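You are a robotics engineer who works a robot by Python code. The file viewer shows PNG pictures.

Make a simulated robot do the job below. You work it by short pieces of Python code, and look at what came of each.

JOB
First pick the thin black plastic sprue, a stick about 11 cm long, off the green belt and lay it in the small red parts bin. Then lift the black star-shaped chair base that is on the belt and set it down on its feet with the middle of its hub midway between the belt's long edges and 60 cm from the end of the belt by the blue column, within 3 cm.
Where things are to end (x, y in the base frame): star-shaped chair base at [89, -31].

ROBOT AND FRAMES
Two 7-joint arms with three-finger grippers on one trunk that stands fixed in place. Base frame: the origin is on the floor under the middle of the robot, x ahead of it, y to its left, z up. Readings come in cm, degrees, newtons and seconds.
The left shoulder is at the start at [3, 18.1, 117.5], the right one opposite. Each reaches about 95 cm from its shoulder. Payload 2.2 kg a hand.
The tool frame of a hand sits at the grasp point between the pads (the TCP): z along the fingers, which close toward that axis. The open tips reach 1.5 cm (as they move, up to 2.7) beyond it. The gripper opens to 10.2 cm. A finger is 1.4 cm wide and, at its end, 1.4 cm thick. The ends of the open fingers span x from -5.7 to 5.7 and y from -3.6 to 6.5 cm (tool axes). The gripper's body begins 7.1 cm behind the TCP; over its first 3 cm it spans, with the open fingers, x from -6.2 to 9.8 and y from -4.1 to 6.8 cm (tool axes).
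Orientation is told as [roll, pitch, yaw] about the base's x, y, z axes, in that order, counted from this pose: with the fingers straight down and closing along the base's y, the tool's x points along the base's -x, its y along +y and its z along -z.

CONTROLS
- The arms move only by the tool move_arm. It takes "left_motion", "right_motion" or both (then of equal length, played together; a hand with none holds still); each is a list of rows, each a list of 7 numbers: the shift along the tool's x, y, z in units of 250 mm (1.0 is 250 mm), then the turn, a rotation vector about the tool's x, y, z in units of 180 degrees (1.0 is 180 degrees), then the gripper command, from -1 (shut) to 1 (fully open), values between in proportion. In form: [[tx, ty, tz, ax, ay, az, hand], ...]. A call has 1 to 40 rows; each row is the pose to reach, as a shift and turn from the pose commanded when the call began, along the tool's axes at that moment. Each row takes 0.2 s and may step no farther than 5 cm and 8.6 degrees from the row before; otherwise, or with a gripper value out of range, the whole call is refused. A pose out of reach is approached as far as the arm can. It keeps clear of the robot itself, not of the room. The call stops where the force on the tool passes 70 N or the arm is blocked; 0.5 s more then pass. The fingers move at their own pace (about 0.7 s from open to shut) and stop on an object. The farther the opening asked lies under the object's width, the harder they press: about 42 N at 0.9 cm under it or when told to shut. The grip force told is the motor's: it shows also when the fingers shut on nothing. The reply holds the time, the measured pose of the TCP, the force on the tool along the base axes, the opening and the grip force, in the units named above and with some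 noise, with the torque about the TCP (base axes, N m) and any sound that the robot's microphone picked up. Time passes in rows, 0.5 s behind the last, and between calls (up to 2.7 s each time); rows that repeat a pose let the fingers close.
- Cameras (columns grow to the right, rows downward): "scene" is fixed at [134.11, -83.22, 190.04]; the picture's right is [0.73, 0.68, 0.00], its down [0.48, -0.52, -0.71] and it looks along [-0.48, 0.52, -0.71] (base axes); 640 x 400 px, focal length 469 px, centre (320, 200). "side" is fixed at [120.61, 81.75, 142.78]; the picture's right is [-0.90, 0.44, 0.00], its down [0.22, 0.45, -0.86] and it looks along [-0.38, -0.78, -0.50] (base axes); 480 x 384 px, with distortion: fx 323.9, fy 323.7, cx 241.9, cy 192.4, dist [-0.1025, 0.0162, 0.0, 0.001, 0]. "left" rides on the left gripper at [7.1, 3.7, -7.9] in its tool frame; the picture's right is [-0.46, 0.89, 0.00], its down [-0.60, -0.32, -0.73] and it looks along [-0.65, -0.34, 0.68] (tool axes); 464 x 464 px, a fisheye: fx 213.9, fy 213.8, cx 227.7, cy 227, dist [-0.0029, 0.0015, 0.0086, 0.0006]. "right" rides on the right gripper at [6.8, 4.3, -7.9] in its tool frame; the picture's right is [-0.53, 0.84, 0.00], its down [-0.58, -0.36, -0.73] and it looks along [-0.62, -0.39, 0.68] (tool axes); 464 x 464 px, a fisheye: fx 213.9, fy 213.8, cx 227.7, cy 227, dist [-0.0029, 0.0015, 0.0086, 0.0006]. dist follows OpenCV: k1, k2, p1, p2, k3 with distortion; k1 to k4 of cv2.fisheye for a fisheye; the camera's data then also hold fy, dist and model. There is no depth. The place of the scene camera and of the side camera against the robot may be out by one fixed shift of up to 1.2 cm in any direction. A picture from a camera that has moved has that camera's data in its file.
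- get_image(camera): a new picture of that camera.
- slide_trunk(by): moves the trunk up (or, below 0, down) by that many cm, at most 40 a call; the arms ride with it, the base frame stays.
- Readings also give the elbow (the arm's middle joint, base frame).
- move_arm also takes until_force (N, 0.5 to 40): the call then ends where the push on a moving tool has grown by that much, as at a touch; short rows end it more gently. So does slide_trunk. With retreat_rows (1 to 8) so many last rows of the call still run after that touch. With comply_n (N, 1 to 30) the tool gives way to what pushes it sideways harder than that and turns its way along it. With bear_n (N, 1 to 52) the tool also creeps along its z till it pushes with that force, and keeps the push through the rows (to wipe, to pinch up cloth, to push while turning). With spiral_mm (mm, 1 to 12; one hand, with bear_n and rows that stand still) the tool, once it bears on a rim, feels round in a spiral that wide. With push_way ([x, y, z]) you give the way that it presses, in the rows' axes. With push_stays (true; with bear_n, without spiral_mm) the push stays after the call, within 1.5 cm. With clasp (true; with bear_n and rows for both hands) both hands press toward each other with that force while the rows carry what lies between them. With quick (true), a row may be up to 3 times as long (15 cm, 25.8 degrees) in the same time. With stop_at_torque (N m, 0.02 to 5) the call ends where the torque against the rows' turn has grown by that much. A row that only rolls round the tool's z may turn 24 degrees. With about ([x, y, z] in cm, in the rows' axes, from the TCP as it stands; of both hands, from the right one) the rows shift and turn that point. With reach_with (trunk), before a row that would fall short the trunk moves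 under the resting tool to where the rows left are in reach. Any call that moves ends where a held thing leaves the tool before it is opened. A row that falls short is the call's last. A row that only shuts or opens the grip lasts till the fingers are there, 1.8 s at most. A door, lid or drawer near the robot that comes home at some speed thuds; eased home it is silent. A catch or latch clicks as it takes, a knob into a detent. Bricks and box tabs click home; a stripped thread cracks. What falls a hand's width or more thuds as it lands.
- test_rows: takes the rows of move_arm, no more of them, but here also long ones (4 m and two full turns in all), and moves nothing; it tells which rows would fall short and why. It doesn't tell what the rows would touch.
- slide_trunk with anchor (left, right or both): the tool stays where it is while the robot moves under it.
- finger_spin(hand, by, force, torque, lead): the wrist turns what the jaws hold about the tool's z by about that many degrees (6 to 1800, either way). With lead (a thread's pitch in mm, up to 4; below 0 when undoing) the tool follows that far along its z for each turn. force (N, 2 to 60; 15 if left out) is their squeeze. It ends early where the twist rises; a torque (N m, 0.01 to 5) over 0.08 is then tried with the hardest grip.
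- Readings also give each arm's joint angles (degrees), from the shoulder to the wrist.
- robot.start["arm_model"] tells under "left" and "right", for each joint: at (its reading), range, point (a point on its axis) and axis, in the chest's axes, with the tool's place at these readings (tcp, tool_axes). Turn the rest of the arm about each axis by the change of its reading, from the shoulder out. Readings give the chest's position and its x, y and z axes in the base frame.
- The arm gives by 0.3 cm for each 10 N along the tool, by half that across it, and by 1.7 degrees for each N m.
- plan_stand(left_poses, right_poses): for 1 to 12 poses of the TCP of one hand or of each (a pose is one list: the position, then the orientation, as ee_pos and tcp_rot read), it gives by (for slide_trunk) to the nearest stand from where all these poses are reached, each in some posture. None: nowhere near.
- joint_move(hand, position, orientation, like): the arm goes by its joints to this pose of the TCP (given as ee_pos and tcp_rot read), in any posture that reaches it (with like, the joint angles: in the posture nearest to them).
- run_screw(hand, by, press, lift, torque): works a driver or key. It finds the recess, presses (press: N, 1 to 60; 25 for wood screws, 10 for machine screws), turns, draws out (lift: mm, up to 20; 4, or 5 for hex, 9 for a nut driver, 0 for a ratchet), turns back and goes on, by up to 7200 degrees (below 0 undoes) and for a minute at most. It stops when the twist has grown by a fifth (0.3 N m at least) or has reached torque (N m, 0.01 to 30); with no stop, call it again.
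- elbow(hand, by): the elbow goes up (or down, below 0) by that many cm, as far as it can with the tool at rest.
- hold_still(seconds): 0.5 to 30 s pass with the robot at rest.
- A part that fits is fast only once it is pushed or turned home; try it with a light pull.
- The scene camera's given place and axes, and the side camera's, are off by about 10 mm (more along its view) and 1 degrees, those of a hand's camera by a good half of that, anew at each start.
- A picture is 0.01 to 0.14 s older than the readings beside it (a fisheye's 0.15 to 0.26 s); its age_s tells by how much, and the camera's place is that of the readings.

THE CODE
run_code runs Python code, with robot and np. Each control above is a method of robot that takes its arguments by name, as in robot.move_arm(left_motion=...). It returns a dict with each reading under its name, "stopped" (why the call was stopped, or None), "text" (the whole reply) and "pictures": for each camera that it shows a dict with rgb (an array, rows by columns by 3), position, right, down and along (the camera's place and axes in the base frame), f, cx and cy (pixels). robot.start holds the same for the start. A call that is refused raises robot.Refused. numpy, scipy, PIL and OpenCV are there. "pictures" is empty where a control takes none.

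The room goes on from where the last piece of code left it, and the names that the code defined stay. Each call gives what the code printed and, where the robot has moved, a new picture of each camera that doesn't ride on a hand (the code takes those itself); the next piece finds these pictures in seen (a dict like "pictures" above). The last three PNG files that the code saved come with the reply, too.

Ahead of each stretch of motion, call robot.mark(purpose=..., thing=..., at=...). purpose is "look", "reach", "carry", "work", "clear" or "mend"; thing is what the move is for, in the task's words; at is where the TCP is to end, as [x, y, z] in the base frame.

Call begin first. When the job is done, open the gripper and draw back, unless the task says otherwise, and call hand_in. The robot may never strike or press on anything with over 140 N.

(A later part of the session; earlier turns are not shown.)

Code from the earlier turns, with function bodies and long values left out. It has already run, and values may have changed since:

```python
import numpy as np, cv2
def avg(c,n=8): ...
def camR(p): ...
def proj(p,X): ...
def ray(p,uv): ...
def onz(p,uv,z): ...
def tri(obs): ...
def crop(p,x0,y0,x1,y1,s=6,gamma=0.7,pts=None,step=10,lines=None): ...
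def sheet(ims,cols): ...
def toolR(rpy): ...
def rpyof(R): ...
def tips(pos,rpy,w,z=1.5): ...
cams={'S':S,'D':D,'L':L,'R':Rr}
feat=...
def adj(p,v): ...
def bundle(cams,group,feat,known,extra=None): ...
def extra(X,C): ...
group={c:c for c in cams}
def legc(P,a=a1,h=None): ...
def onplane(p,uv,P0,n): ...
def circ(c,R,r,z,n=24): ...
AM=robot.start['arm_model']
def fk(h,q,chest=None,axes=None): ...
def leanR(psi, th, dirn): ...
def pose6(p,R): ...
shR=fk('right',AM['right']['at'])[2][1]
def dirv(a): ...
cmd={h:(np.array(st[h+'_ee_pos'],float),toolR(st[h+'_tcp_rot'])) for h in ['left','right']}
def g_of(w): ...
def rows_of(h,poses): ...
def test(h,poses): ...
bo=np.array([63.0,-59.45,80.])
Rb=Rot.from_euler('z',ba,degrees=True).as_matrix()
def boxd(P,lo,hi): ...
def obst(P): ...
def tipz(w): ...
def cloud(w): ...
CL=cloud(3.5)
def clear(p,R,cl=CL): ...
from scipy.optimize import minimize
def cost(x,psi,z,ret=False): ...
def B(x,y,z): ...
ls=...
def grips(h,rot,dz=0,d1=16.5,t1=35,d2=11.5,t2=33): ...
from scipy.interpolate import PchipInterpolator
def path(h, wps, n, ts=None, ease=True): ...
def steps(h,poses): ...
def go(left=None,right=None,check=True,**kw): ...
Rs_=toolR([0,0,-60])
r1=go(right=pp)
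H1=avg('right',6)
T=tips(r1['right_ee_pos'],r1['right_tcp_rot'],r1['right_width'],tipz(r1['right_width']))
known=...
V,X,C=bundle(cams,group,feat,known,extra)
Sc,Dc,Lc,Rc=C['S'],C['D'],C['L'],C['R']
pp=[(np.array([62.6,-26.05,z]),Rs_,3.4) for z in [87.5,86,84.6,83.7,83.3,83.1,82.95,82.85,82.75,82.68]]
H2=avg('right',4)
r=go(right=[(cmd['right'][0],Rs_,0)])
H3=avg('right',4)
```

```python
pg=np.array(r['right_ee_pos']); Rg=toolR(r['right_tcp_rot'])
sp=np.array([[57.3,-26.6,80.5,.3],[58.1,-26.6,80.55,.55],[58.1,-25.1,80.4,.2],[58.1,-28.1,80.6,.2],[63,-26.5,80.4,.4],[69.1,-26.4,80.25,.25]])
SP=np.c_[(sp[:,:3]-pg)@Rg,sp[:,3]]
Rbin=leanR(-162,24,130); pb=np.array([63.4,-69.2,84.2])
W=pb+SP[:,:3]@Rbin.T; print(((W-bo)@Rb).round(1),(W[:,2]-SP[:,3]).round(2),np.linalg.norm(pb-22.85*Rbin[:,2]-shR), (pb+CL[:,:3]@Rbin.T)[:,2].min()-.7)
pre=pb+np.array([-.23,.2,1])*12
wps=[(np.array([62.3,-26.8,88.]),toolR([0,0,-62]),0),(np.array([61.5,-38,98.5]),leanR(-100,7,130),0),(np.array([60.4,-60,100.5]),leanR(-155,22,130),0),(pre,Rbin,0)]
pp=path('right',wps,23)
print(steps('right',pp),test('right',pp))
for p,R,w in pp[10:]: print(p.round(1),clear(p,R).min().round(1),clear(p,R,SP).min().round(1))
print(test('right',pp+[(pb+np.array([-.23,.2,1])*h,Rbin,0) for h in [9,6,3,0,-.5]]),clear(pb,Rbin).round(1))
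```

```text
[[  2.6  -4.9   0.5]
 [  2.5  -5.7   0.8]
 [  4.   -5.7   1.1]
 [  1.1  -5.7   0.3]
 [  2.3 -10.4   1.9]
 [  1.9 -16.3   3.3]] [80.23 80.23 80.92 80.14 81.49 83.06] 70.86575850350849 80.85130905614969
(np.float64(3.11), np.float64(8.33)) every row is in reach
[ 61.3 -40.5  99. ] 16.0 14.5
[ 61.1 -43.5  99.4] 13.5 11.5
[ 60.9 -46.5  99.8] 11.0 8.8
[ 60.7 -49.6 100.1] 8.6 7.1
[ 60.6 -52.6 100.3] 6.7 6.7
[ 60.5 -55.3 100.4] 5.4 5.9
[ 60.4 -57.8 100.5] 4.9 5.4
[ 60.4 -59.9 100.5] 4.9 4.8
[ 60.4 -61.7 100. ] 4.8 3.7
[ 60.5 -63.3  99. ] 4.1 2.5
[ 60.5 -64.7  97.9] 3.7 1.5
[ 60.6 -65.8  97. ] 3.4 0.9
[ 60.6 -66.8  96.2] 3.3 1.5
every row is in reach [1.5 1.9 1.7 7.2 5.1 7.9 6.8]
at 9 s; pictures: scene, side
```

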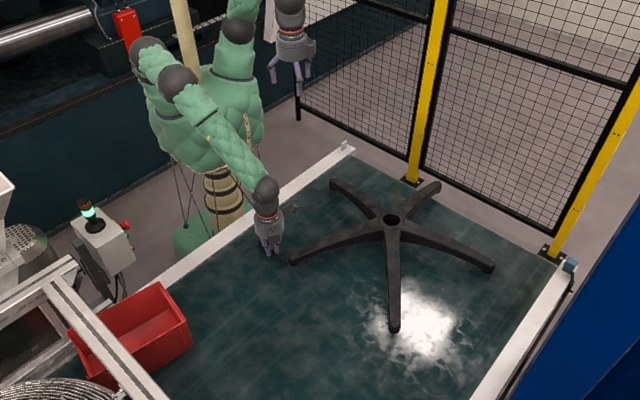

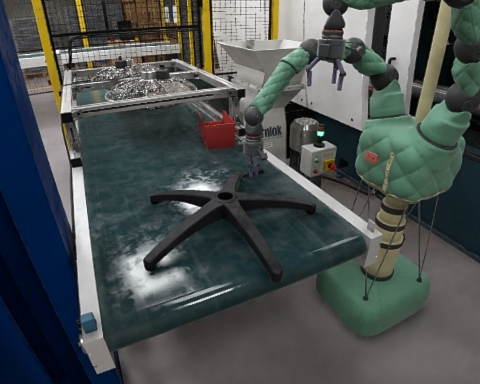

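```python
pre=np.array([61.0,-67.3,98.5])
wps=[(np.array([62.3,-26.8,88.]),toolR([0,0,-62]),0),(np.array([61.5,-38,98.5]),leanR(-100,7,130),0),(np.array([60.8,-60,100.5]),leanR(-152,22,130),0),(pre,Rbin,0)]
pp=path('right',wps,23)
print(steps('right',pp),min(clear(p,R).min() for p,R,w in pp),min(clear(p,R,SP).min() for p,R,w in pp))
assert min(clear(p,R).min() for p,R,w in pp)>2.5
robot.mark(purpose='carry',thing='thin black plastic sprue',at=[63.4,-69.2,84.4])
r=go(right=pp)
H4=avg('right',4); S4=avg('scene',4); D4=avg('side',4); L4=avg('left',4)
p_=np.array(r['right_ee_pos']); R_=toolR(r['right_tcp_rot']); pts=np.r_[p_+SP[:,:3]@R_.T,(p_+CL[:,:3]@R_.T)[128:149]]
crop(adj(H4,V['R']),40,20,420,340,4,lines=ls[:2],pts=pts[:6]).save('a.png')
sheet([crop(adj(S4,V['S']),40,200,200,380,5,pts=pts),crop(adj(D4,V['D']),180,50,280,160,8,pts=pts)],2).save('b.png')
```

```text
(np.float64(3.11), np.float64(8.07)) 4.1468337192627285 2.656777032402862
clock: 12.6
left_ee_pos: [49.48, -0.7, 122.32]
left_tcp_rot: [-0.1, 0.1, -0.1]
left_wrist_force: [0.0, -0.4, -0.6]
left_ft_torque: [-0.01, 0.03, 0.01]
left_width: 10.0
left_finger_force: 0.1
left_joint angles: [-30.5, 24.9, 5.4, 85.0, -17.8, 75.7, 36.5]
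left_elbow: [20.75, 18.9, 150.59]
right_ee_pos: [61.4, -45.09, 99.77]
right_tcp_rot: [12.4, -3.0, -119.4]
right_wrist_force: [0.0, -0.1, 0.0]
right_ft_torque: [-0.06, 0.04, 0.01]
right_width: 0.01
right_finger_force: 42.1
right_joint angles: [20.6, 26.2, 26.4, 64.7, -31.9, 46.9, 115.6]
right_elbow: [26.6, -35.29, 137.82]
right joints allow a turn about the tool's z of: [60.0, -290.0]
trunk travel left (down, up): [-25.9, 28.1]
chest position: [0.43, -0.13, 117.34]
chest axes: [[1.0, 0.0, -0.0032], [0.0, 1.0, 0.0012], [0.0032, -0.0012, 1.0]]
heard: thud
stopped in row 13 (right hand): the held thing left the tool; the commanded pose is now the measured one
at 13 s; pictures: scene, side, a.png, b.png
```

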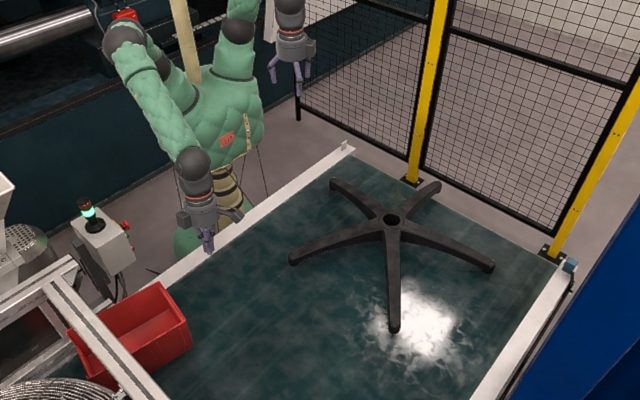

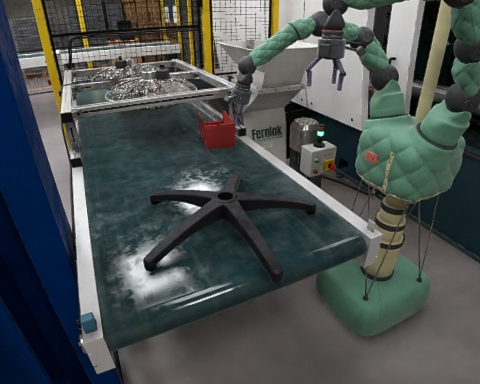

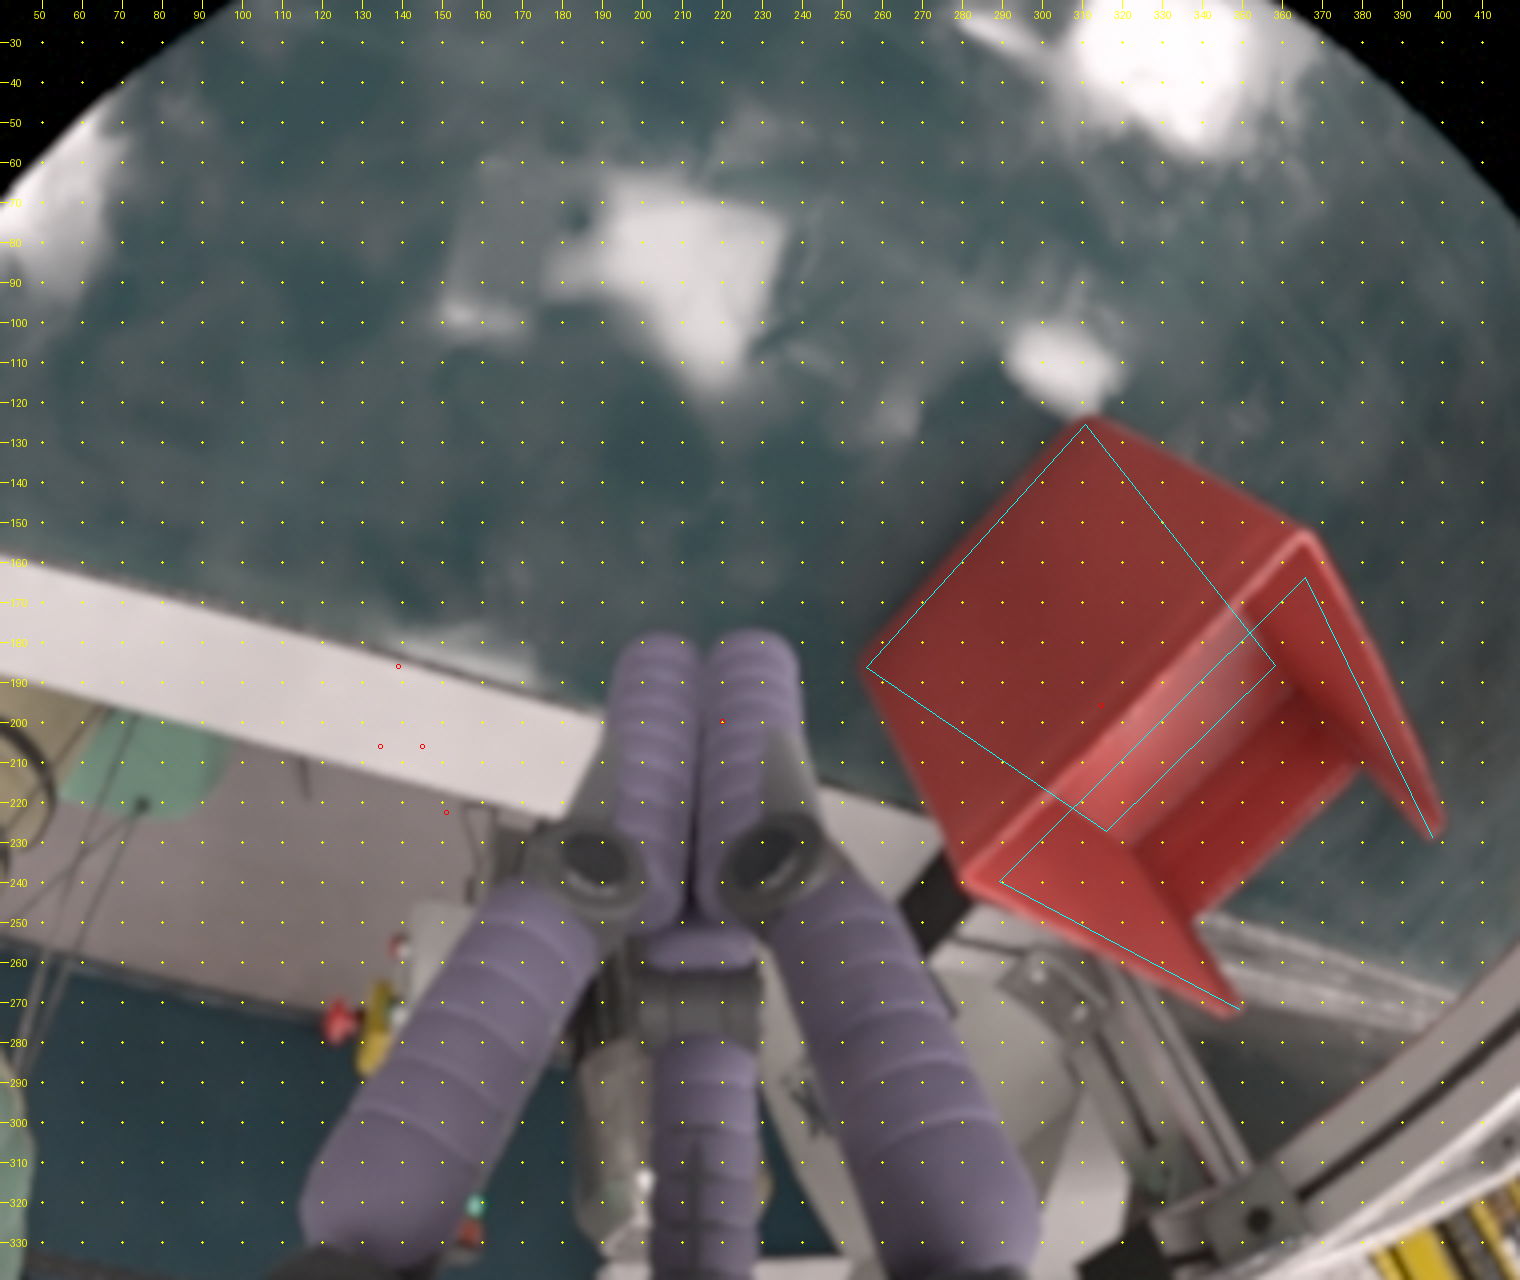

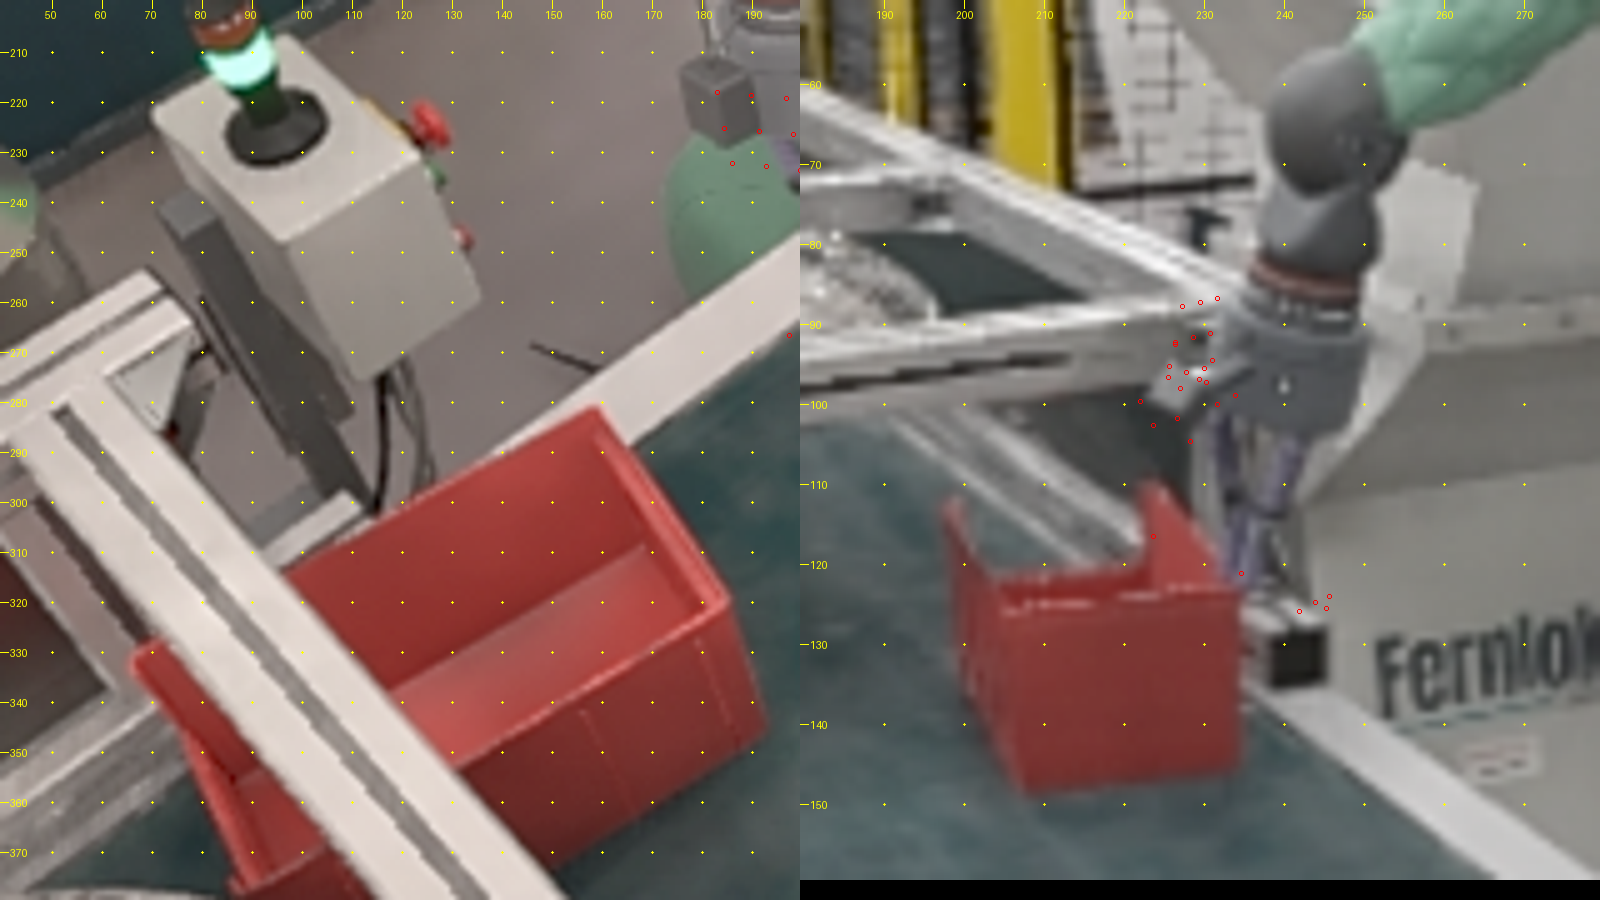

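```python
S4=avg('scene',8); H4=avg('right',8); L4=avg('left',8); D4=avg('side',8)
S4c,H4c,L4c,D4c=adj(S4,V['S']),adj(H4,V['R']),adj(L4,V['L']),adj(D4,V['D'])
a=onz(S4c,(145.7,268.5),0.3); b=onz(S4c,(159,273.7),0.4); print(a,b)
print(onz(H4c,(116.5,219.5),0.3),onz(H4c,(114.5,209),0.3))
sheet([crop(S4c,110,220,210,320,8),crop(H4c,60,160,160,260,8,pts=[a,b]),crop(D4c,290,160,390,260,8,pts=[a,b]),crop(L4c,50,0,150,100,8,pts=[a,b])],2).save('a.png')
print(proj(D4c,[a,b]),proj(L4c,[a,b]))
crop(D4c,260,60,480,384,4).save('b.png')
crop(L4c,0,0,300,250,5).save('c.png')
```

```text
[-28.76060588 -34.59055846   0.3       ] [-20.91137744 -32.01140776   0.4       ]
[-28.05952973 -36.00249676   0.3       ] [-20.02267514 -33.32881175   0.3       ]
[[363.58762535 245.51978542]
 [357.67587223 251.08119908]] [[104.94982686  -6.94821863]
 [115.38629814  -0.50453986]]
at 13 s; pictures: a.png, b.png, c.png
```

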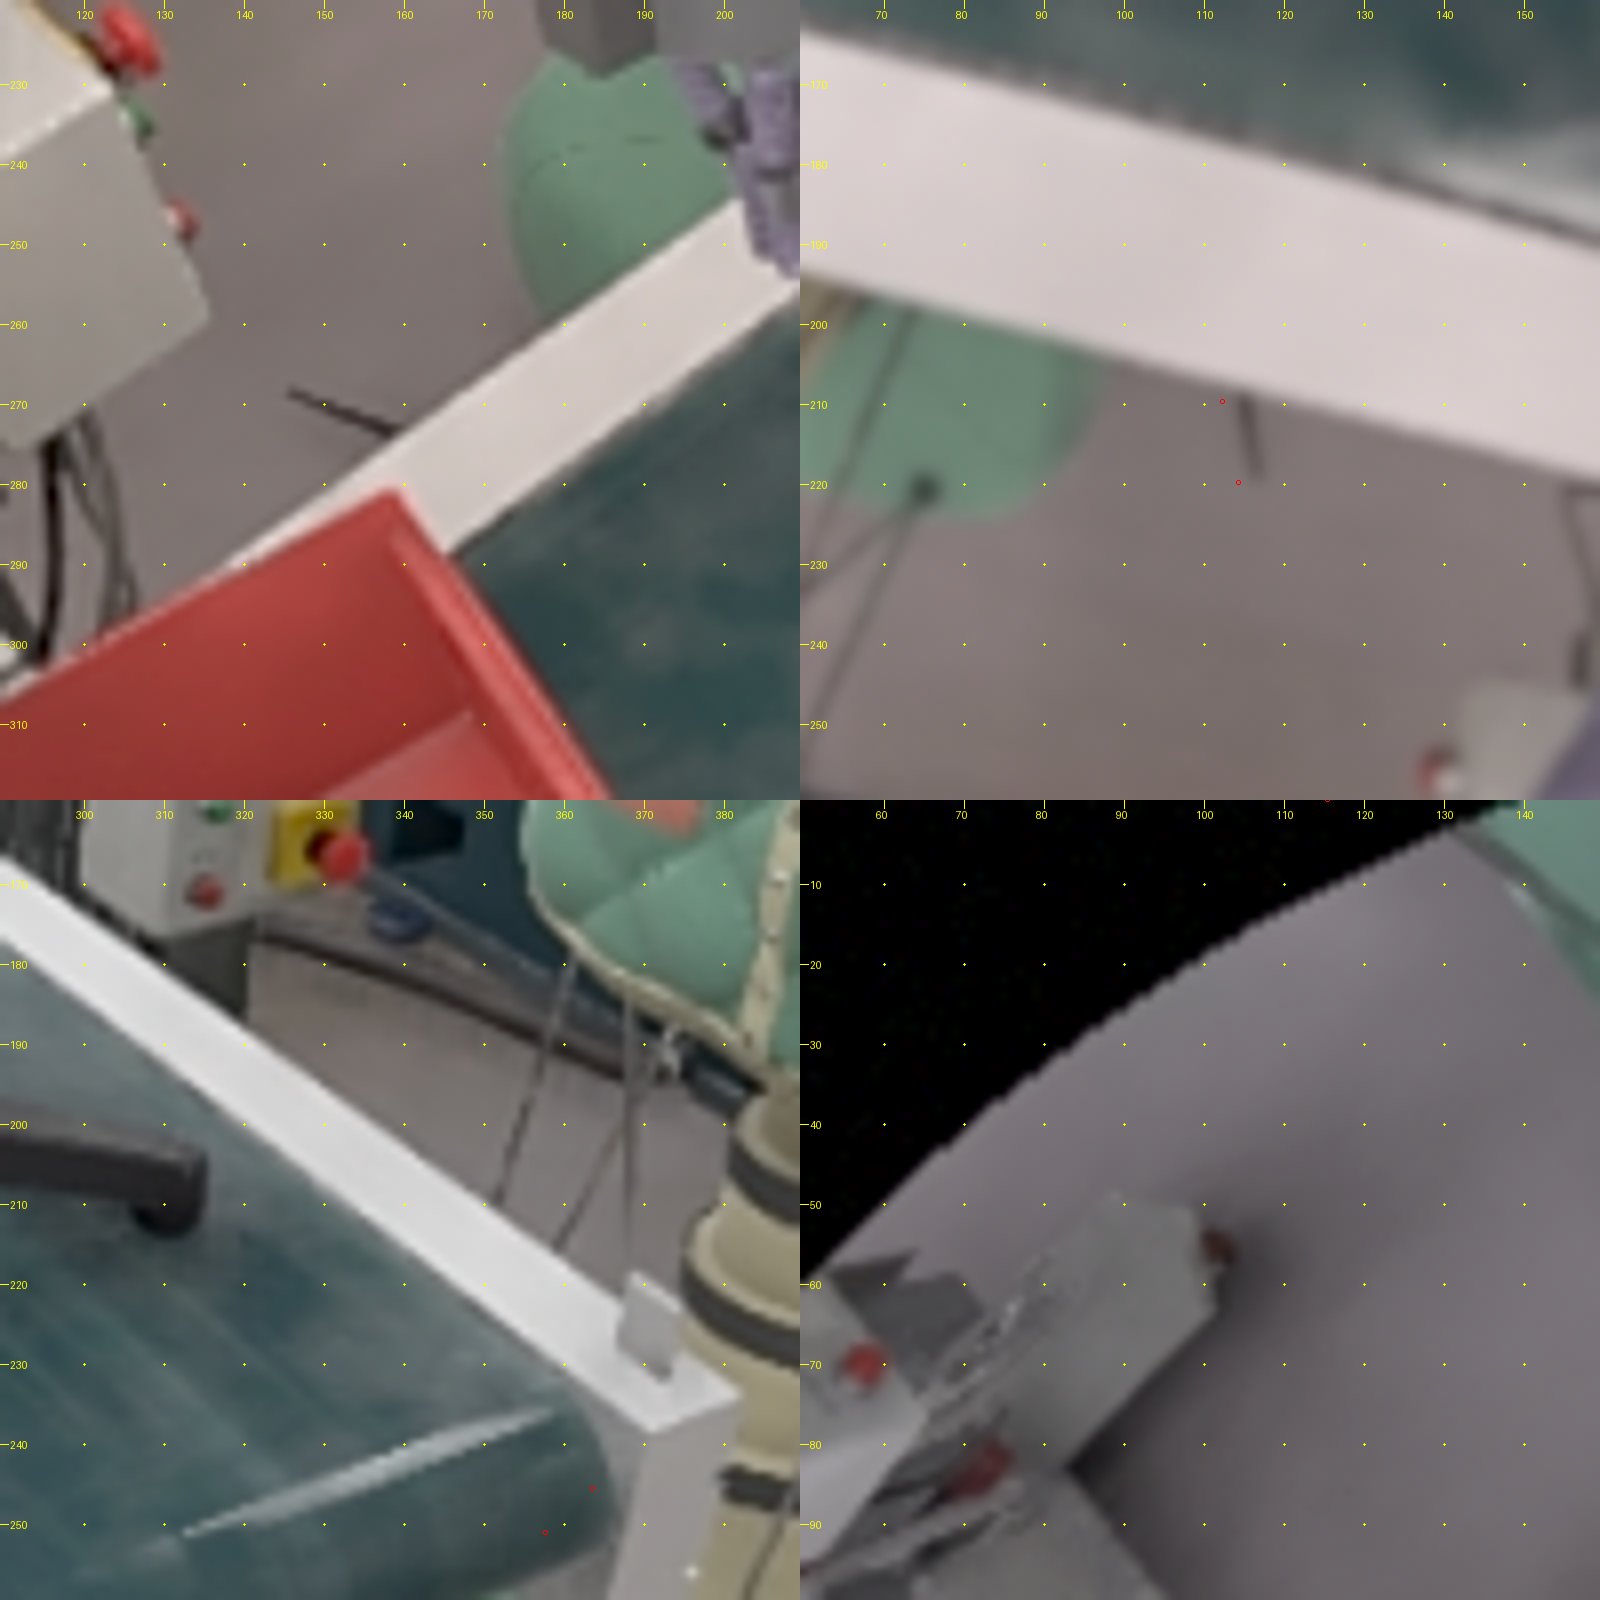

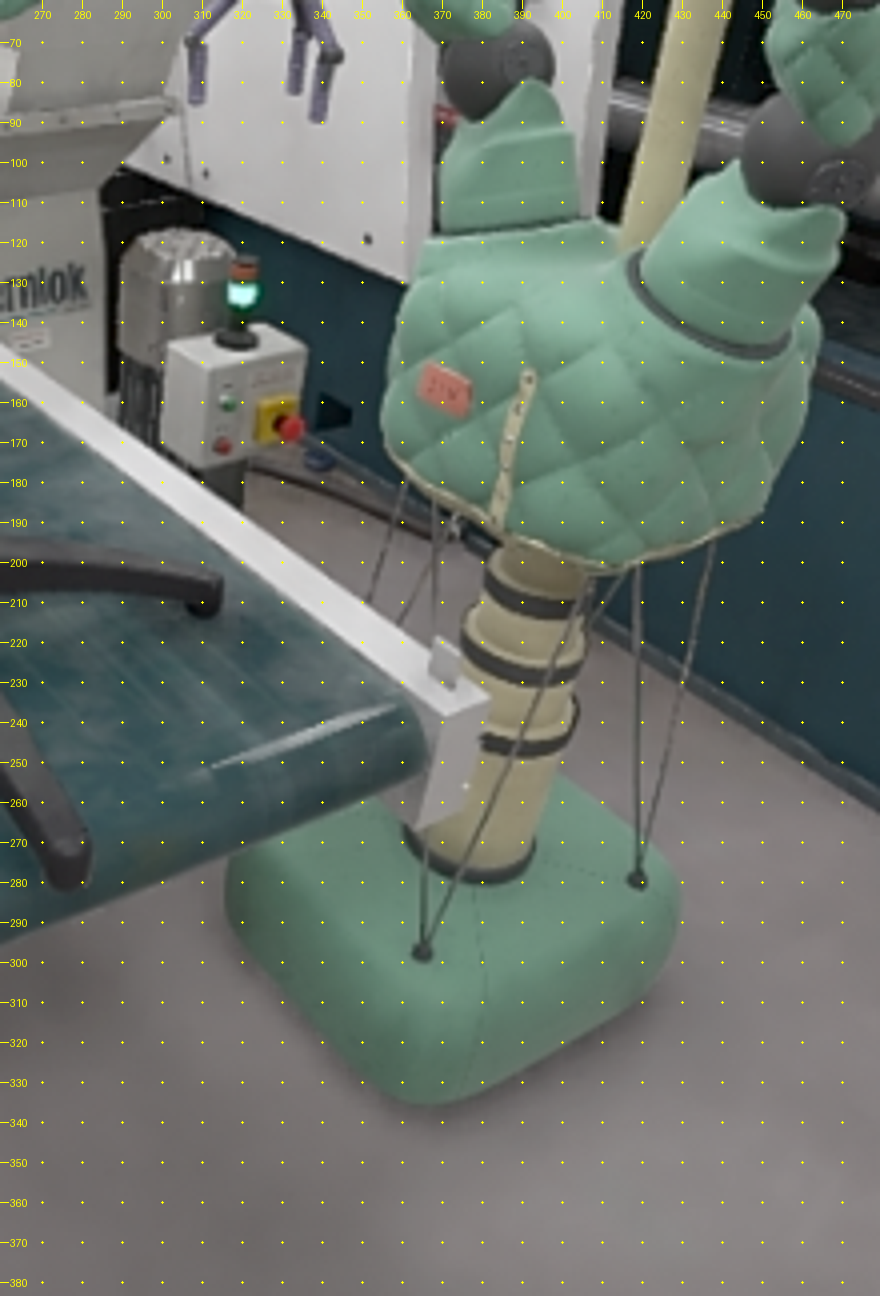

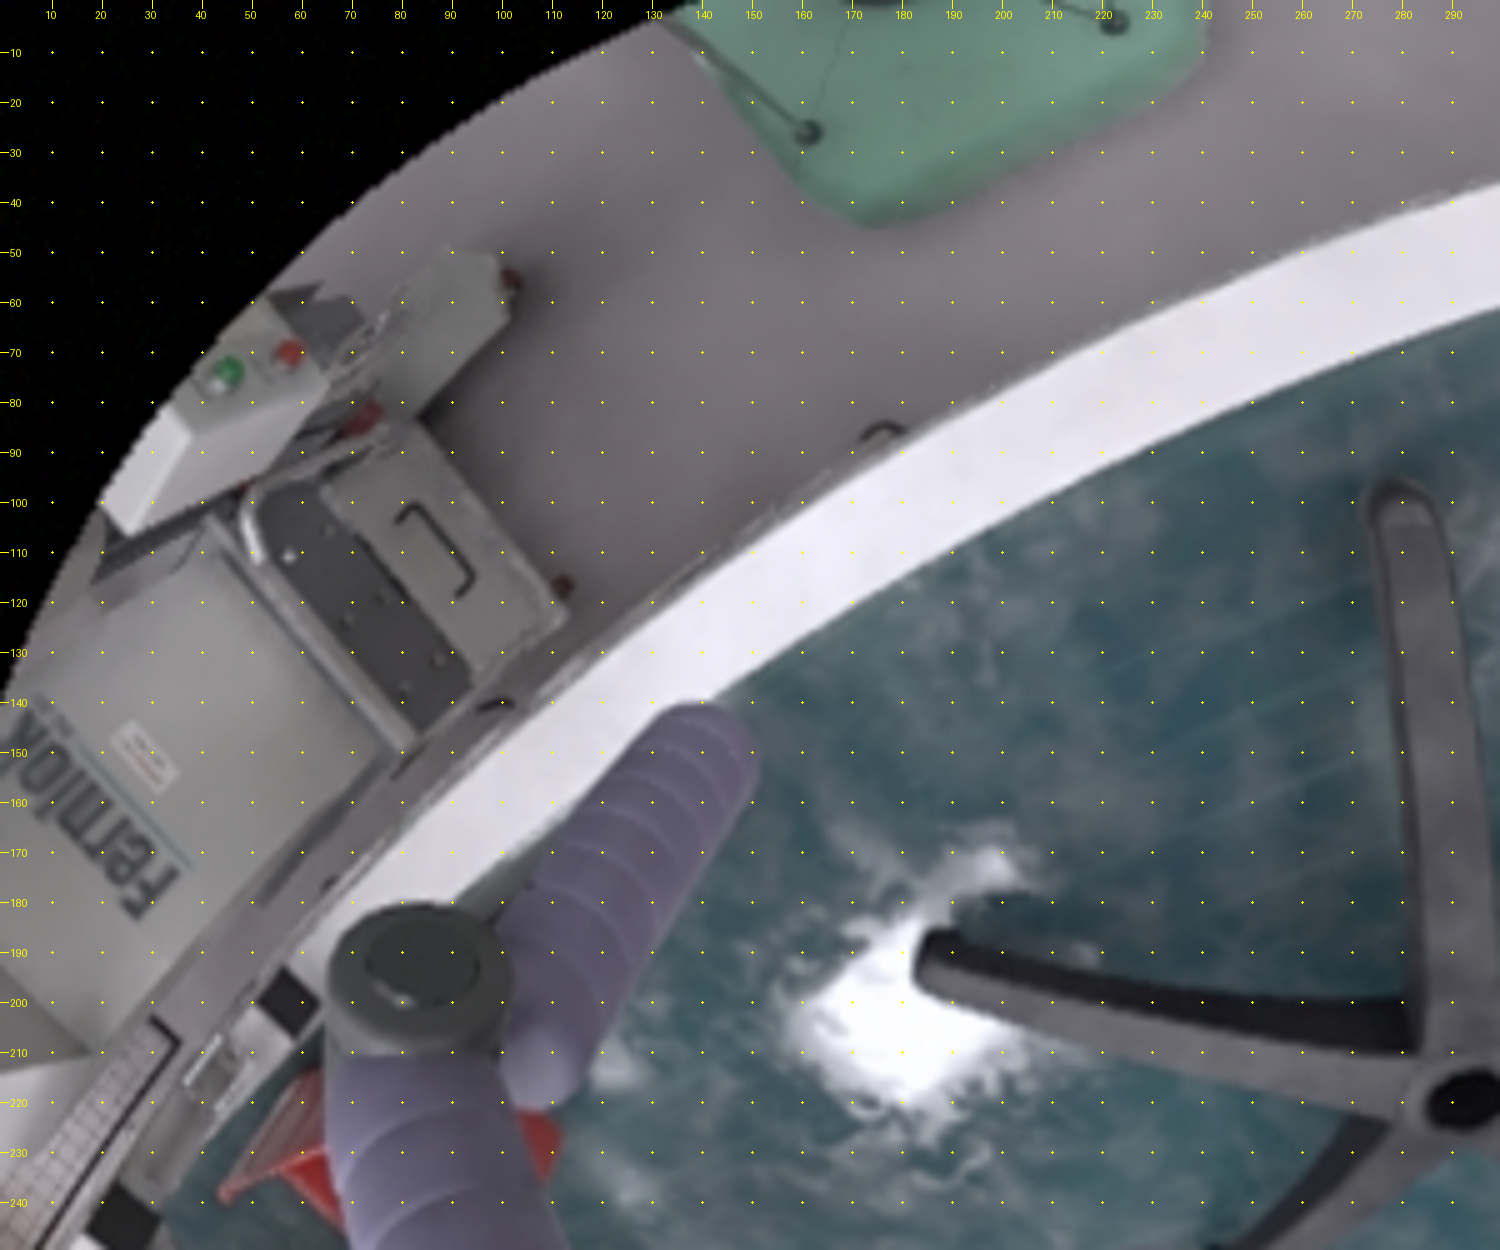

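```python
rl=r
qn=np.array(rl['right_joint angles']); p,R,pts=fk('right',qn,rl['chest position'],rl['chest axes']); print('model check',p.round(2),rl['right_ee_pos'],pts[3].round(1))
p,R,pts=fk('right',r1['right_joint angles'],r1['chest position'],r1['chest axes']); print('model check',p.round(2),r1['right_ee_pos'])
chestlow=np.array([0.1,-0.1,117.34-25.9]); I3=np.eye(3)
rng=np.array(AM['right']['range'])
def lowest(xy,marg=0,maxtilt=90):
    def f(q):
        p,R,pts=fk('right',q,chestlow,I3); t=p+2.65*R[:,2]
        tilt=np.degrees(np.arccos(np.clip(-R[2,2],-1,1)))
        return t[2]+5*np.sum((t[:2]-xy)**2)+max(0,tilt-maxtilt)**2
    s=min([minimize(f,[115,115,35,12,q5,5,0],bounds=[(a+marg,b-marg) for a,b in rng],method='SLSQP',options=dict(maxiter=400,ftol=1e-9)) for q5 in [-60,0,60]],key=lambda s:s.fun)
    p,R,pts=fk('right',s.x,chestlow,I3)
    return (p+2.65*R[:,2]).round(2),s.x.round(1),np.degrees(np.arccos(-R[2,2])).round(1),np.array(pts)[[2,3,5]].round(1).tolist()
for xy in [(-23,-33.3),(-21,-32.7),(-18,-31.7),(-14,-31),(-8,-31),(0,-31)]:
    for m in [0,3]: print(xy,m,lowest(np.array(xy),m))
print(robot.plan_stand(right_poses=[[-20,-32,3,0,0,-90]])['text'])
```

```text
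model check [ 61.12 -44.98 100.1 ] [61.4, -45.09, 99.77] [ 27.  -35.1 138. ]
model check [ 62.29 -25.8   89.35] [62.52, -25.93, 89.0]
(-23, -33.3) 0 (array([-22.98, -33.29,   1.18]), array([119.9, 118. ,  23.9,  17.8,   0. ,  -6.3,   0.5]), np.float64(13.3), [[-5.4, -28.5, 78.4], [-9.6, -29.7, 59.8], [-17.3, -31.8, 26.0]])
(-23, -33.3) 3 (array([-22.98, -33.29,   1.79]), array([120. , 115. ,  27.4,  17.8,   0. ,  -6.3,   0.5]), np.float64(13.0), [[-5.7, -29.2, 79.1], [-9.8, -30.2, 60.5], [-17.4, -32.0, 26.6]])
(-21, -32.7) 0 (array([-20.98, -32.69,   0.71]), array([118.2, 118. ,  24.9,  17.8,   0. ,  -6.3,   0.5]), np.float64(12.0), [[-5.0, -28.8, 78.4], [-8.8, -29.7, 59.7], [-15.8, -31.4, 25.7]])
(-21, -32.7) 3 (array([-20.98, -32.7 ,   1.33]), array([118.3, 115. ,  28.4,  17.8,   0. ,  -6.3,   0.4]), np.float64(11.7), [[-5.2, -29.4, 79.0], [-9.0, -30.2, 60.3], [-15.9, -31.6, 26.3]])
(-18, -31.7) 0 (array([-17.98, -31.7 ,   0.1 ]), array([115.5, 118. ,  26.5,  17.8,   0. ,  -6.3,   0.5]), np.float64(10.1), [[-4.3, -29.1, 78.2], [-7.6, -29.7, 59.4], [-13.6, -30.9, 25.2]])
(-18, -31.7) 3 (array([-17.98, -31.7 ,   0.74]), array([115.6, 115. ,  30. ,  17.8,   0. ,  -6.3,   0.5]), np.float64(9.9), [[-4.5, -29.7, 78.9], [-7.7, -30.2, 60.1], [-13.7, -31.1, 25.9]])
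(-14, -31) 0 (array([-13.99, -31.  ,  -0.54]), array([111.3, 118. ,  28.1,  17.8,   0. ,  -6.3,   0.5]), np.float64(7.9), [[-3.2, -29.5, 78.1], [-5.8, -29.9, 59.2], [-10.5, -30.5, 24.7]])
(-14, -31) 3 (array([-13.99, -31.  ,   0.11]), array([ 1.114e+02,  1.150e+02,  3.160e+01,  1.780e+01,  1.000e-01,
       -6.300e+00,  5.000e-01]), np.float64(7.7), [[-3.4, -30.2, 78.8], [-5.9, -30.4, 59.8], [-10.6, -30.7, 25.4]])
(-8, -31) 0 (array([ -7.99, -31.  ,  -1.21]), array([ 1.041e+02,  1.180e+02,  2.930e+01,  1.780e+01,  1.000e-01,
       -6.300e+00,  5.000e-01]), np.float64(5.0), [[-1.2, -30.1, 77.9], [-2.8, -30.3, 58.8], [-5.8, -30.7, 24.2]])
(-8, -31) 3 (array([ -7.99, -31.  ,  -0.55]), array([ 1.042e+02,  1.150e+02,  3.280e+01,  1.780e+01,  1.000e-01,
       -6.300e+00,  5.000e-01]), np.float64(4.8), [[-1.3, -30.8, 78.5], [-2.9, -30.9, 59.5], [-5.8, -30.9, 24.9]])
(0, -31) 0 (array([  0.  , -31.  ,  -1.64]), array([ 9.40e+01,  1.18e+02,  3.02e+01,  1.78e+01,  1.00e-01, -6.30e+00,
        6.00e-01]), np.float64(1.2), [[1.7, -30.6, 77.7], [1.3, -30.7, 58.6], [0.5, -30.9, 23.9]])
(0, -31) 3 (array([  0.  , -31.  ,  -0.96]), array([ 94. , 115. ,  33.7,  17.8,   0. ,  -6.3,   0.5]), np.float64(1.2), [[1.7, -31.3, 78.4], [1.3, -31.2, 59.3], [0.5, -31.1, 24.5]])
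by: None
at 13 s; pictures: scene, side
```

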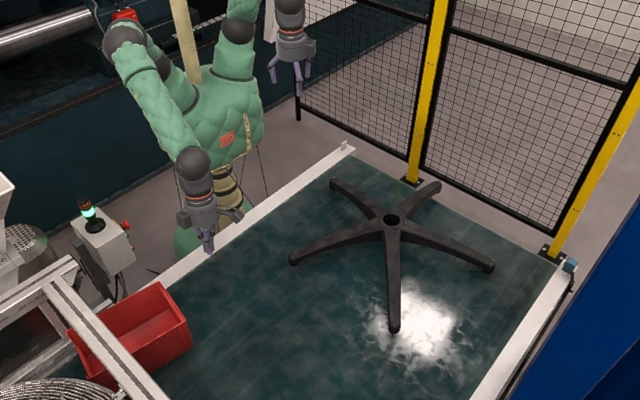

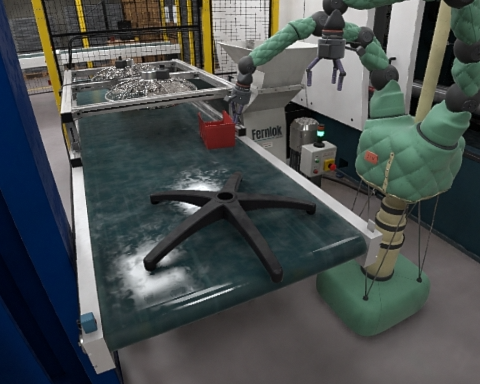

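```python
print('lamp top',tri([(Sc,(83.5,200.5)),(Dc,(320.7,124))]))
print('estop',tri([(Sc,(126.5,224)),(Dc,(332.5,166.5))]))
print('anchor',tri([(Sc,(185.2,225.8)),(H4c,(75,220.5))]),tri([(Dc,(365,297.5)),(L4c,(222.3,4))]))
def rr(hx,hy,z,rc=8):
    o=[]
    for sx,sy,a0 in [(1,1,0),(-1,1,90),(-1,-1,180),(1,-1,270)]:
        for t in np.linspace(a0,a0+90,5): o.append(np.array([sx*(hx-rc),sy*(hy-rc),z])+dirv(t)*rc)
    return o+[o[0]]
lsb=[rr(22,22,z) for z in [3,12]]+[rr(14,23,z,12) for z in [80,90]]
sheet([crop(Dc,300,100,480,350,4,lines=lsb),crop(Sc,130,40,310,290,4,lines=lsb)],2).save('a.png')
for q7 in [0,60,120]:
    p,R,pts=fk('right',[110,118,28,17.8,0,-6.3,q7],chestlow,I3); print(q7,rpyof(R).round(1))
for psi in [-162,-222]:
  for xy,z,th in [((-10,-31.5),30.5,6),((-10,-31.5),28.6,6),((-17.5,-31.7),30.5,10),((-17.5,-31.7),29.5,10),((-17.5,-31.7),28.8,10),((-17.5,-31.7),28,10)]:
    seq=[(np.array([30,-36,95.]),toolR([0,0,-140]),3),(np.array([24,-33,65.]),toolR([0,0,-162]),3),(np.array([14,-32,42.]),toolR([0,0,(psi-162)/2]),3),(np.array([0,-32,33.]),toolR([0,0,psi]),3),(np.r_[xy,z],leanR(psi,th,10),3)]
    print(psi,xy,z,test('right',seq))
```

```text
lamp top (array([  5.49, -54.23,  85.16]), [array([-0.2, -0.5]), array([-0.2,  0.3])])
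estop (array([  2.01, -43.79,  62.92]), [array([-0., -0.]), array([-0.,  0.])])
anchor (array([-15.35, -14.09,  24.24]), [array([0.3, 1.3]), array([-0.7,  1. ])]) (array([20.3 , 12.04, 20.8 ]), [array([-0.3, -0. ]), array([ 0.1, -0.3])])
0 [  -6.6   -3.6 -108.5]
60 [  -0.2   -7.5 -168.7]
120 [  6.4  -3.9 131.1]
-162 (-10, -31.5) 30.5 right hand would fall short: row 2, 3, 4, 5 (row 2: joint 3, 7 at its end (1 is at the shoulder); short by 7.7 cm and 6.0 degrees; another posture of the arm reaches the last pose; with reach_with the robot looks for a place from which the rows are in reach)
-162 (-10, -31.5) 28.6 right hand would fall short: row 2, 3, 4, 5 (row 2: joint 3, 7 at its end (1 is at the shoulder); short by 7.7 cm and 6.0 degrees; another posture of the arm reaches the last pose; with reach_with the robot looks for a place from which the rows are in reach)
-162 (-17.5, -31.7) 30.5 right hand would fall short: row 2, 3, 4, 5 (row 2: joint 3, 7 at its end (1 is at the shoulder); short by 7.7 cm and 6.0 degrees; another posture of the arm reaches the last pose; with reach_with the robot looks for a place from which the rows are in reach)
-162 (-17.5, -31.7) 29.5 right hand would fall short: row 2, 3, 4, 5 (row 2: joint 3, 7 at its end (1 is at the shoulder); short by 7.7 cm and 6.0 degrees; another posture of the arm reaches the last pose; with reach_with the robot looks for a place from which the rows are in reach)
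-162 (-17.5, -31.7) 28.8 right hand would fall short: row 2, 3, 4, 5 (row 2: joint 3, 7 at its end (1 is at the shoulder); short by 7.7 cm and 6.0 degrees; another posture of the arm reaches the last pose; with reach_with the robot looks for a place from which the rows are in reach)
-162 (-17.5, -31.7) 28 right hand would fall short: row 2, 3, 4, 5 (row 2: joint 3, 7 at its end (1 is at the shoulder); short by 7.7 cm and 6.0 degrees; the last pose is in reach with the trunk moved by -5.0 cm; with reach_with the robot looks for a place from which the rows are in reach)
-222 (-10, -31.5) 30.5 right hand would fall short: row 2, 3, 4, 5 (row 2: joint 3, 7 at its end (1 is at the shoulder); short by 7.7 cm and 6.0 degrees; another posture of the arm reaches the last pose; with reach_with the robot looks for a place from which the rows are in reach)
-222 (-10, -31.5) 28.6 right hand would fall short: row 2, 3, 4, 5 (row 2: joint 3, 7 at its end (1 is at the shoulder); short by 7.7 cm and 6.0 degrees; another posture of the arm reaches the last pose; with reach_with the robot looks for a place from which the rows are in reach)
-222 (-17.5, -31.7) 30.5 right hand would fall short: row 2, 3, 4, 5 (row 2: joint 3, 7 at its end (1 is at the shoulder); short by 7.7 cm and 6.0 degrees; another posture of the arm reaches the last pose; with reach_with the robot looks for a place from which the rows are in reach)
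-222 (-17.5, -31.7) 29.5 right hand would fall short: row 2, 3, 4, 5 (row 2: joint 3, 7 at its end (1 is at the shoulder); short by 7.7 cm and 6.0 degrees; another posture of the arm reaches the last pose; with reach_with the robot looks for a place from which the rows are in reach)
-222 (-17.5, -31.7) 28.8 right hand would fall short: row 2, 3, 4, 5 (row 2: joint 3, 7 at its end (1 is at the shoulder); short by 7.7 cm and 6.0 degrees; another posture of the arm reaches the last pose; with reach_with the robot looks for a place from which the rows are in reach)
-222 (-17.5, -31.7) 28 right hand would fall short: row 2, 3, 4, 5 (row 2: joint 3, 7 at its end (1 is at the shoulder); short by 7.7 cm and 6.0 degrees; the last pose is in reach with the trunk moved by -5.0 cm; with reach_with the robot looks for a place from which the rows are in reach)
at 13 s; pictures: scene, side, a.png
```

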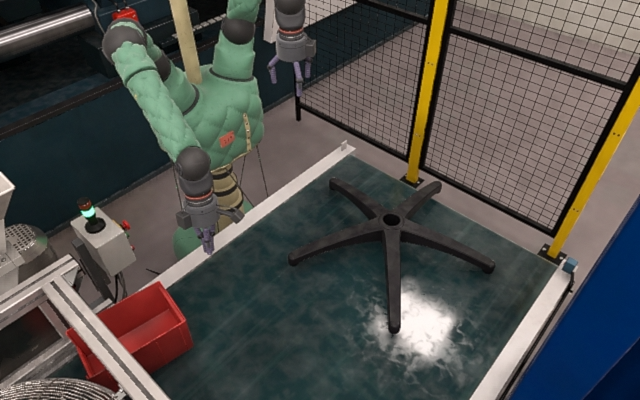

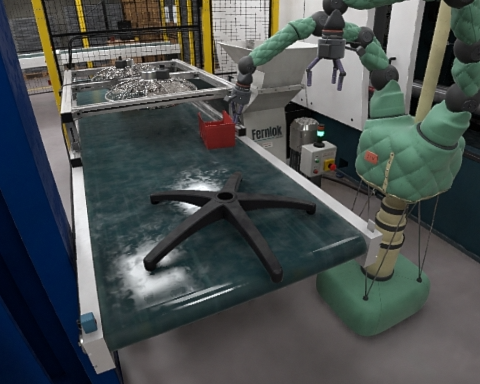

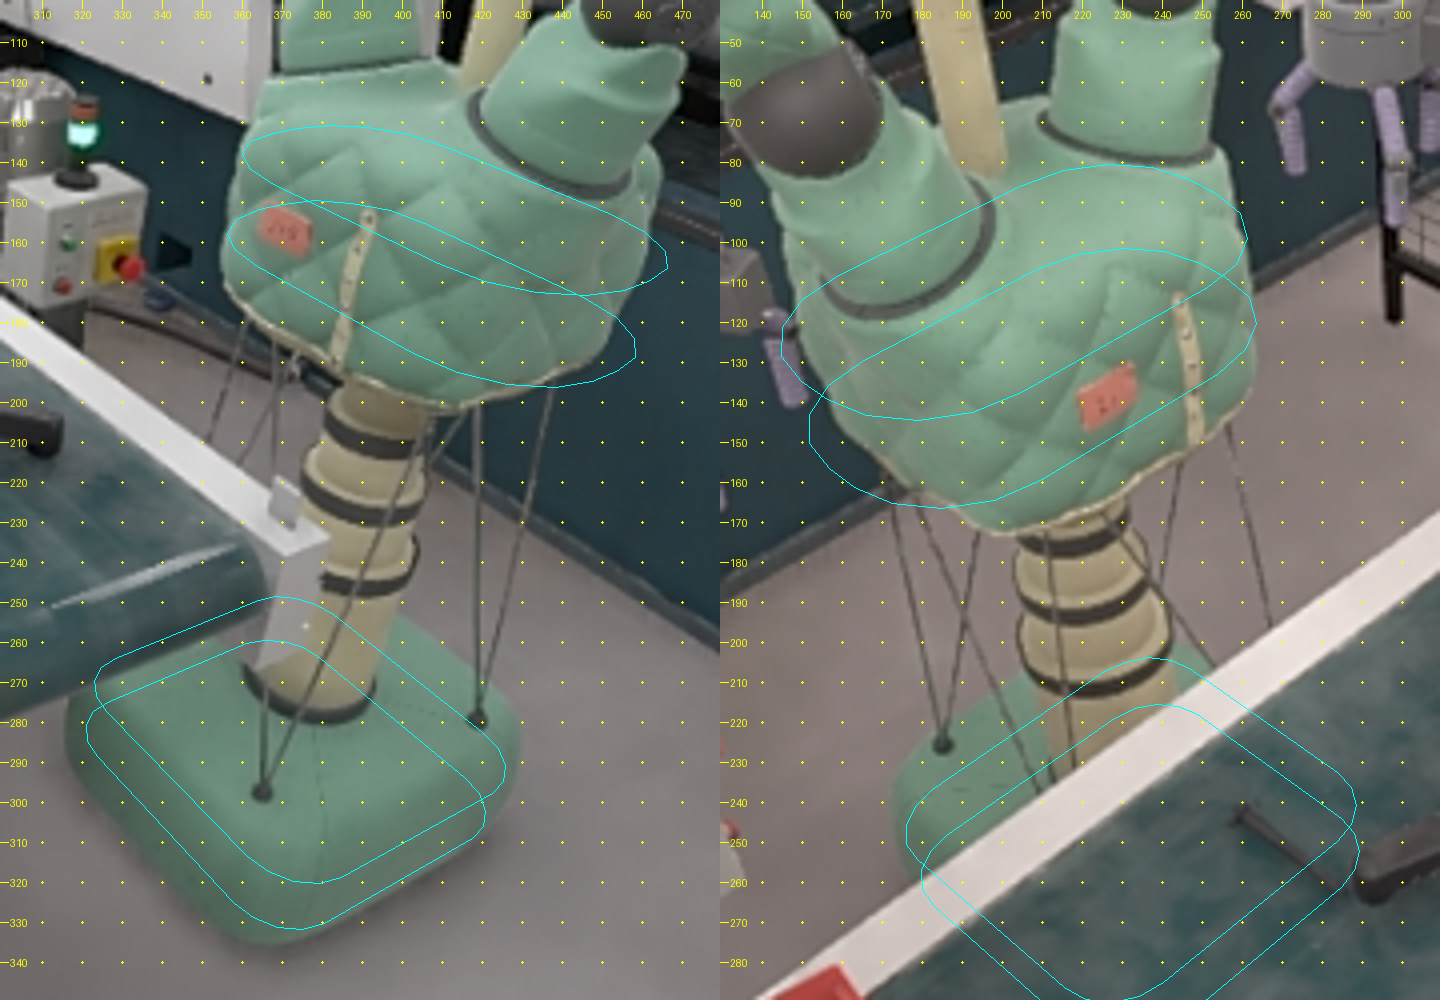

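```python
def room(P):
    return np.array([boxd(P,[44,-200,0],[135,30,81]),boxd(P,[-4.5,-66,0],[14.5,-47.5,73]),boxd(P,[-1.5,-49,59],[5.5,-43.3,67]),boxd(P,[2,-58,72],[9,-51,86]),boxd(P,[-20,-120,0],[44,-62,125]),boxd(P,[52,-84,80],[71,-58,93])])
def selfd(P,dz=0):
    return np.array([boxd(P,[-3,-12,82+dz],[6,12,92+dz])-11,boxd(P,[-17,-14,0],[21,14,14])-8])
def armcloud(q,chest,w=3):
    p,R,pts=fk('right',q,chest,I3); cl=cloud(w)
    P=[np.c_[p+cl[:,:3]@R.T,cl[:,3]]]
    for a,b,ra in [(pts[2],pts[3],5.3),(pts[3],pts[4],4.8),(pts[4],pts[5],4.5)]:
        P.append(np.c_[np.linspace(a,b,6),np.full(6,ra)])
    return np.vstack(P),p,R,pts
chest=np.array([0.3,-0.1,117.3])
Q=np.array([qn,[40,16,50,84,-30,12,105],[56,62,44,62,-20,-6,90],[85,106,34,33,-8,-9,72],[108,113,31,26,0,-10,62]],float)
qs=PchipInterpolator(np.linspace(0,1,len(Q)),Q)(np.linspace(0,1,25)[1:])
seq=[]
for q in qs:
    P,p,R,pts=armcloud(q,chest); seq.append((p,R,3))
    print(q.round(0),p.round(1),rpyof(R).round(0),(room(P[:,:3])-P[:,3]).min(1).round(0),(selfd(P[:,:3])-P[:,3]).min(1).round(1))
print(test('right',seq))
```

```text
[ 24.  22.  33.  71. -32.  40. 114.] [ 56.5 -44.3  95.3] [  11.   -1. -118.] [11. 45. 55. 46. 17. 12.] [27.2 82.6]
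[ 27.  19.  38.  76. -32.  33. 113.] [ 52.  -43.1  90.5] [   8.    1. -117.] [ 7. 39. 49. 40. 16. 11.] [27.5 76.3]
[ 31.  17.  43.  79. -31.  27. 111.] [ 48.  -41.8  86.3] [   7.    3. -116.] [ 2. 33. 44. 36. 15. 11.] [27.6 70.8]
[ 34.  16.  47.  82. -31.  21. 109.] [ 44.6 -40.7  83.1] [   6.    5. -116.] [-1. 29. 39. 32. 15. 13.] [27.7 66.6]
[ 37.  16.  49.  83. -31.  16. 107.] [ 42.4 -40.6  80.9] [   6.    7. -117.] [-1. 27. 37. 30. 15. 14.] [27.7 63.9]
[ 40.  16.  50.  84. -30.  12. 105.] [ 41.4 -41.8  79.9] [   9.    7. -118.] [-0. 25. 35. 28. 14. 14.] [27.7 63.2]
[ 43.  18.  50.  83. -29.   8. 103.] [ 41.2 -43.4  78.2] [  11.    8. -119.] [-0. 24. 34. 26. 12. 13.] [27.5 62.3]
[ 45.  25.  49.  80. -28.   4. 100.] [ 40.8 -43.9  74.4] [  11.    9. -120.] [ 0. 22. 32. 24. 12. 13.] [26.9 59.1]
[ 48.  33.  48.  76. -26.   1.  98.] [ 39.9 -43.5  69. ] [  11.   10. -121.] [-2. 20. 30. 22. 11. 14.] [25.8 54.1]
[ 50.  43.  47.  71. -24.  -2.  95.] [ 38.2 -42.2  62.9] [   9.   11. -123.] [-2. 17. 27. 19. 11. 17.] [24.2 47.9]
[ 53.  53.  45.  67. -22.  -5.  93.] [ 35.7 -40.4  56.8] [   7.   12. -125.] [ 0. 13. 23. 17. 11. 22.] [22.4 41.3]
[ 56.  62.  44.  62. -20.  -6.  90.] [ 32.5 -38.9  51.7] [   5.   12. -127.] [ 3. 10. 19. 14. 12. 25.] [20.3 35.4]
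[ 60.  70.  42.  57. -18.  -7.  87.] [ 28.8 -37.7  46.9] [   4.   12. -130.] [ 6.  7. 15. 11. 12. 27.] [18.1 30.1]
[ 65.  79.  41.  52. -16.  -7.  84.] [ 24.4 -36.3  42.1] [   2.   11. -134.] [10.  4. 11.  8. 13. 31.] [15.4 24.6]
[ 70.  88.  39.  46. -14.  -8.  81.] [ 19.6 -34.4  37.7] [   0.   10. -138.] [15.  3.  7.  6. 15. 35.] [12.6 19.8]
[ 75.  96.  37.  40. -12.  -8.  77.] [ 15.  -32.4  34.2] [  -1.    8. -142.] [19.  4.  5.  6. 17. 39.] [ 9.9 15.8]
[ 80. 102.  35.  36. -10.  -9.  74.] [ 10.8 -30.7  31.7] [  -2.    6. -146.] [23.  5.  4.  8. 19. 43.] [ 7.9 12.9]
[ 85. 106.  34.  33.  -8.  -9.  72.] [  7.3 -30.2  30.3] [  -2.    5. -149.] [26.  6.  4.  9. 20. 46.] [ 6.7 11.5]
[ 89. 108.  33.  31.  -6.  -9.  70.] [  4.2 -30.4  29.6] [  -2.    3. -153.] [29.  6.  4. 10. 21. 48.] [ 6.2 11.2]
[ 93. 110.  33.  30.  -5.  -9.  68.] [  1.2 -30.5  29.1] [  -2.    1. -156.] [32.  7.  4. 10. 21. 50.] [ 5.5 10.9]
[ 97. 111.  32.  28.  -4. -10.  66.] [ -1.8 -30.4  28.8] [  -2.   -1. -159.] [35.  7.  5. 11. 22. 52.] [ 4.9 10.7]
[101. 112.  31.  27.  -2. -10.  65.] [ -4.7 -30.1  28.6] [  -2.   -3. -163.] [37.  8.  5. 12. 22. 54.] [ 4.3 10.4]
[105. 113.  31.  26.  -1. -10.  63.] [ -7.4 -29.7  28.6] [  -2.   -4. -166.] [40.  9.  6. 13. 23. 55.] [ 3.8 10.2]
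[108. 113.  31.  26.   0. -10.  62.] [-10.  -29.1  28.8] [  -2.   -6. -169.] [43.  9.  8. 14. 24. 56.] [3.4 9.8]
every row is in reach
at 13 s; pictures: scene, side
```

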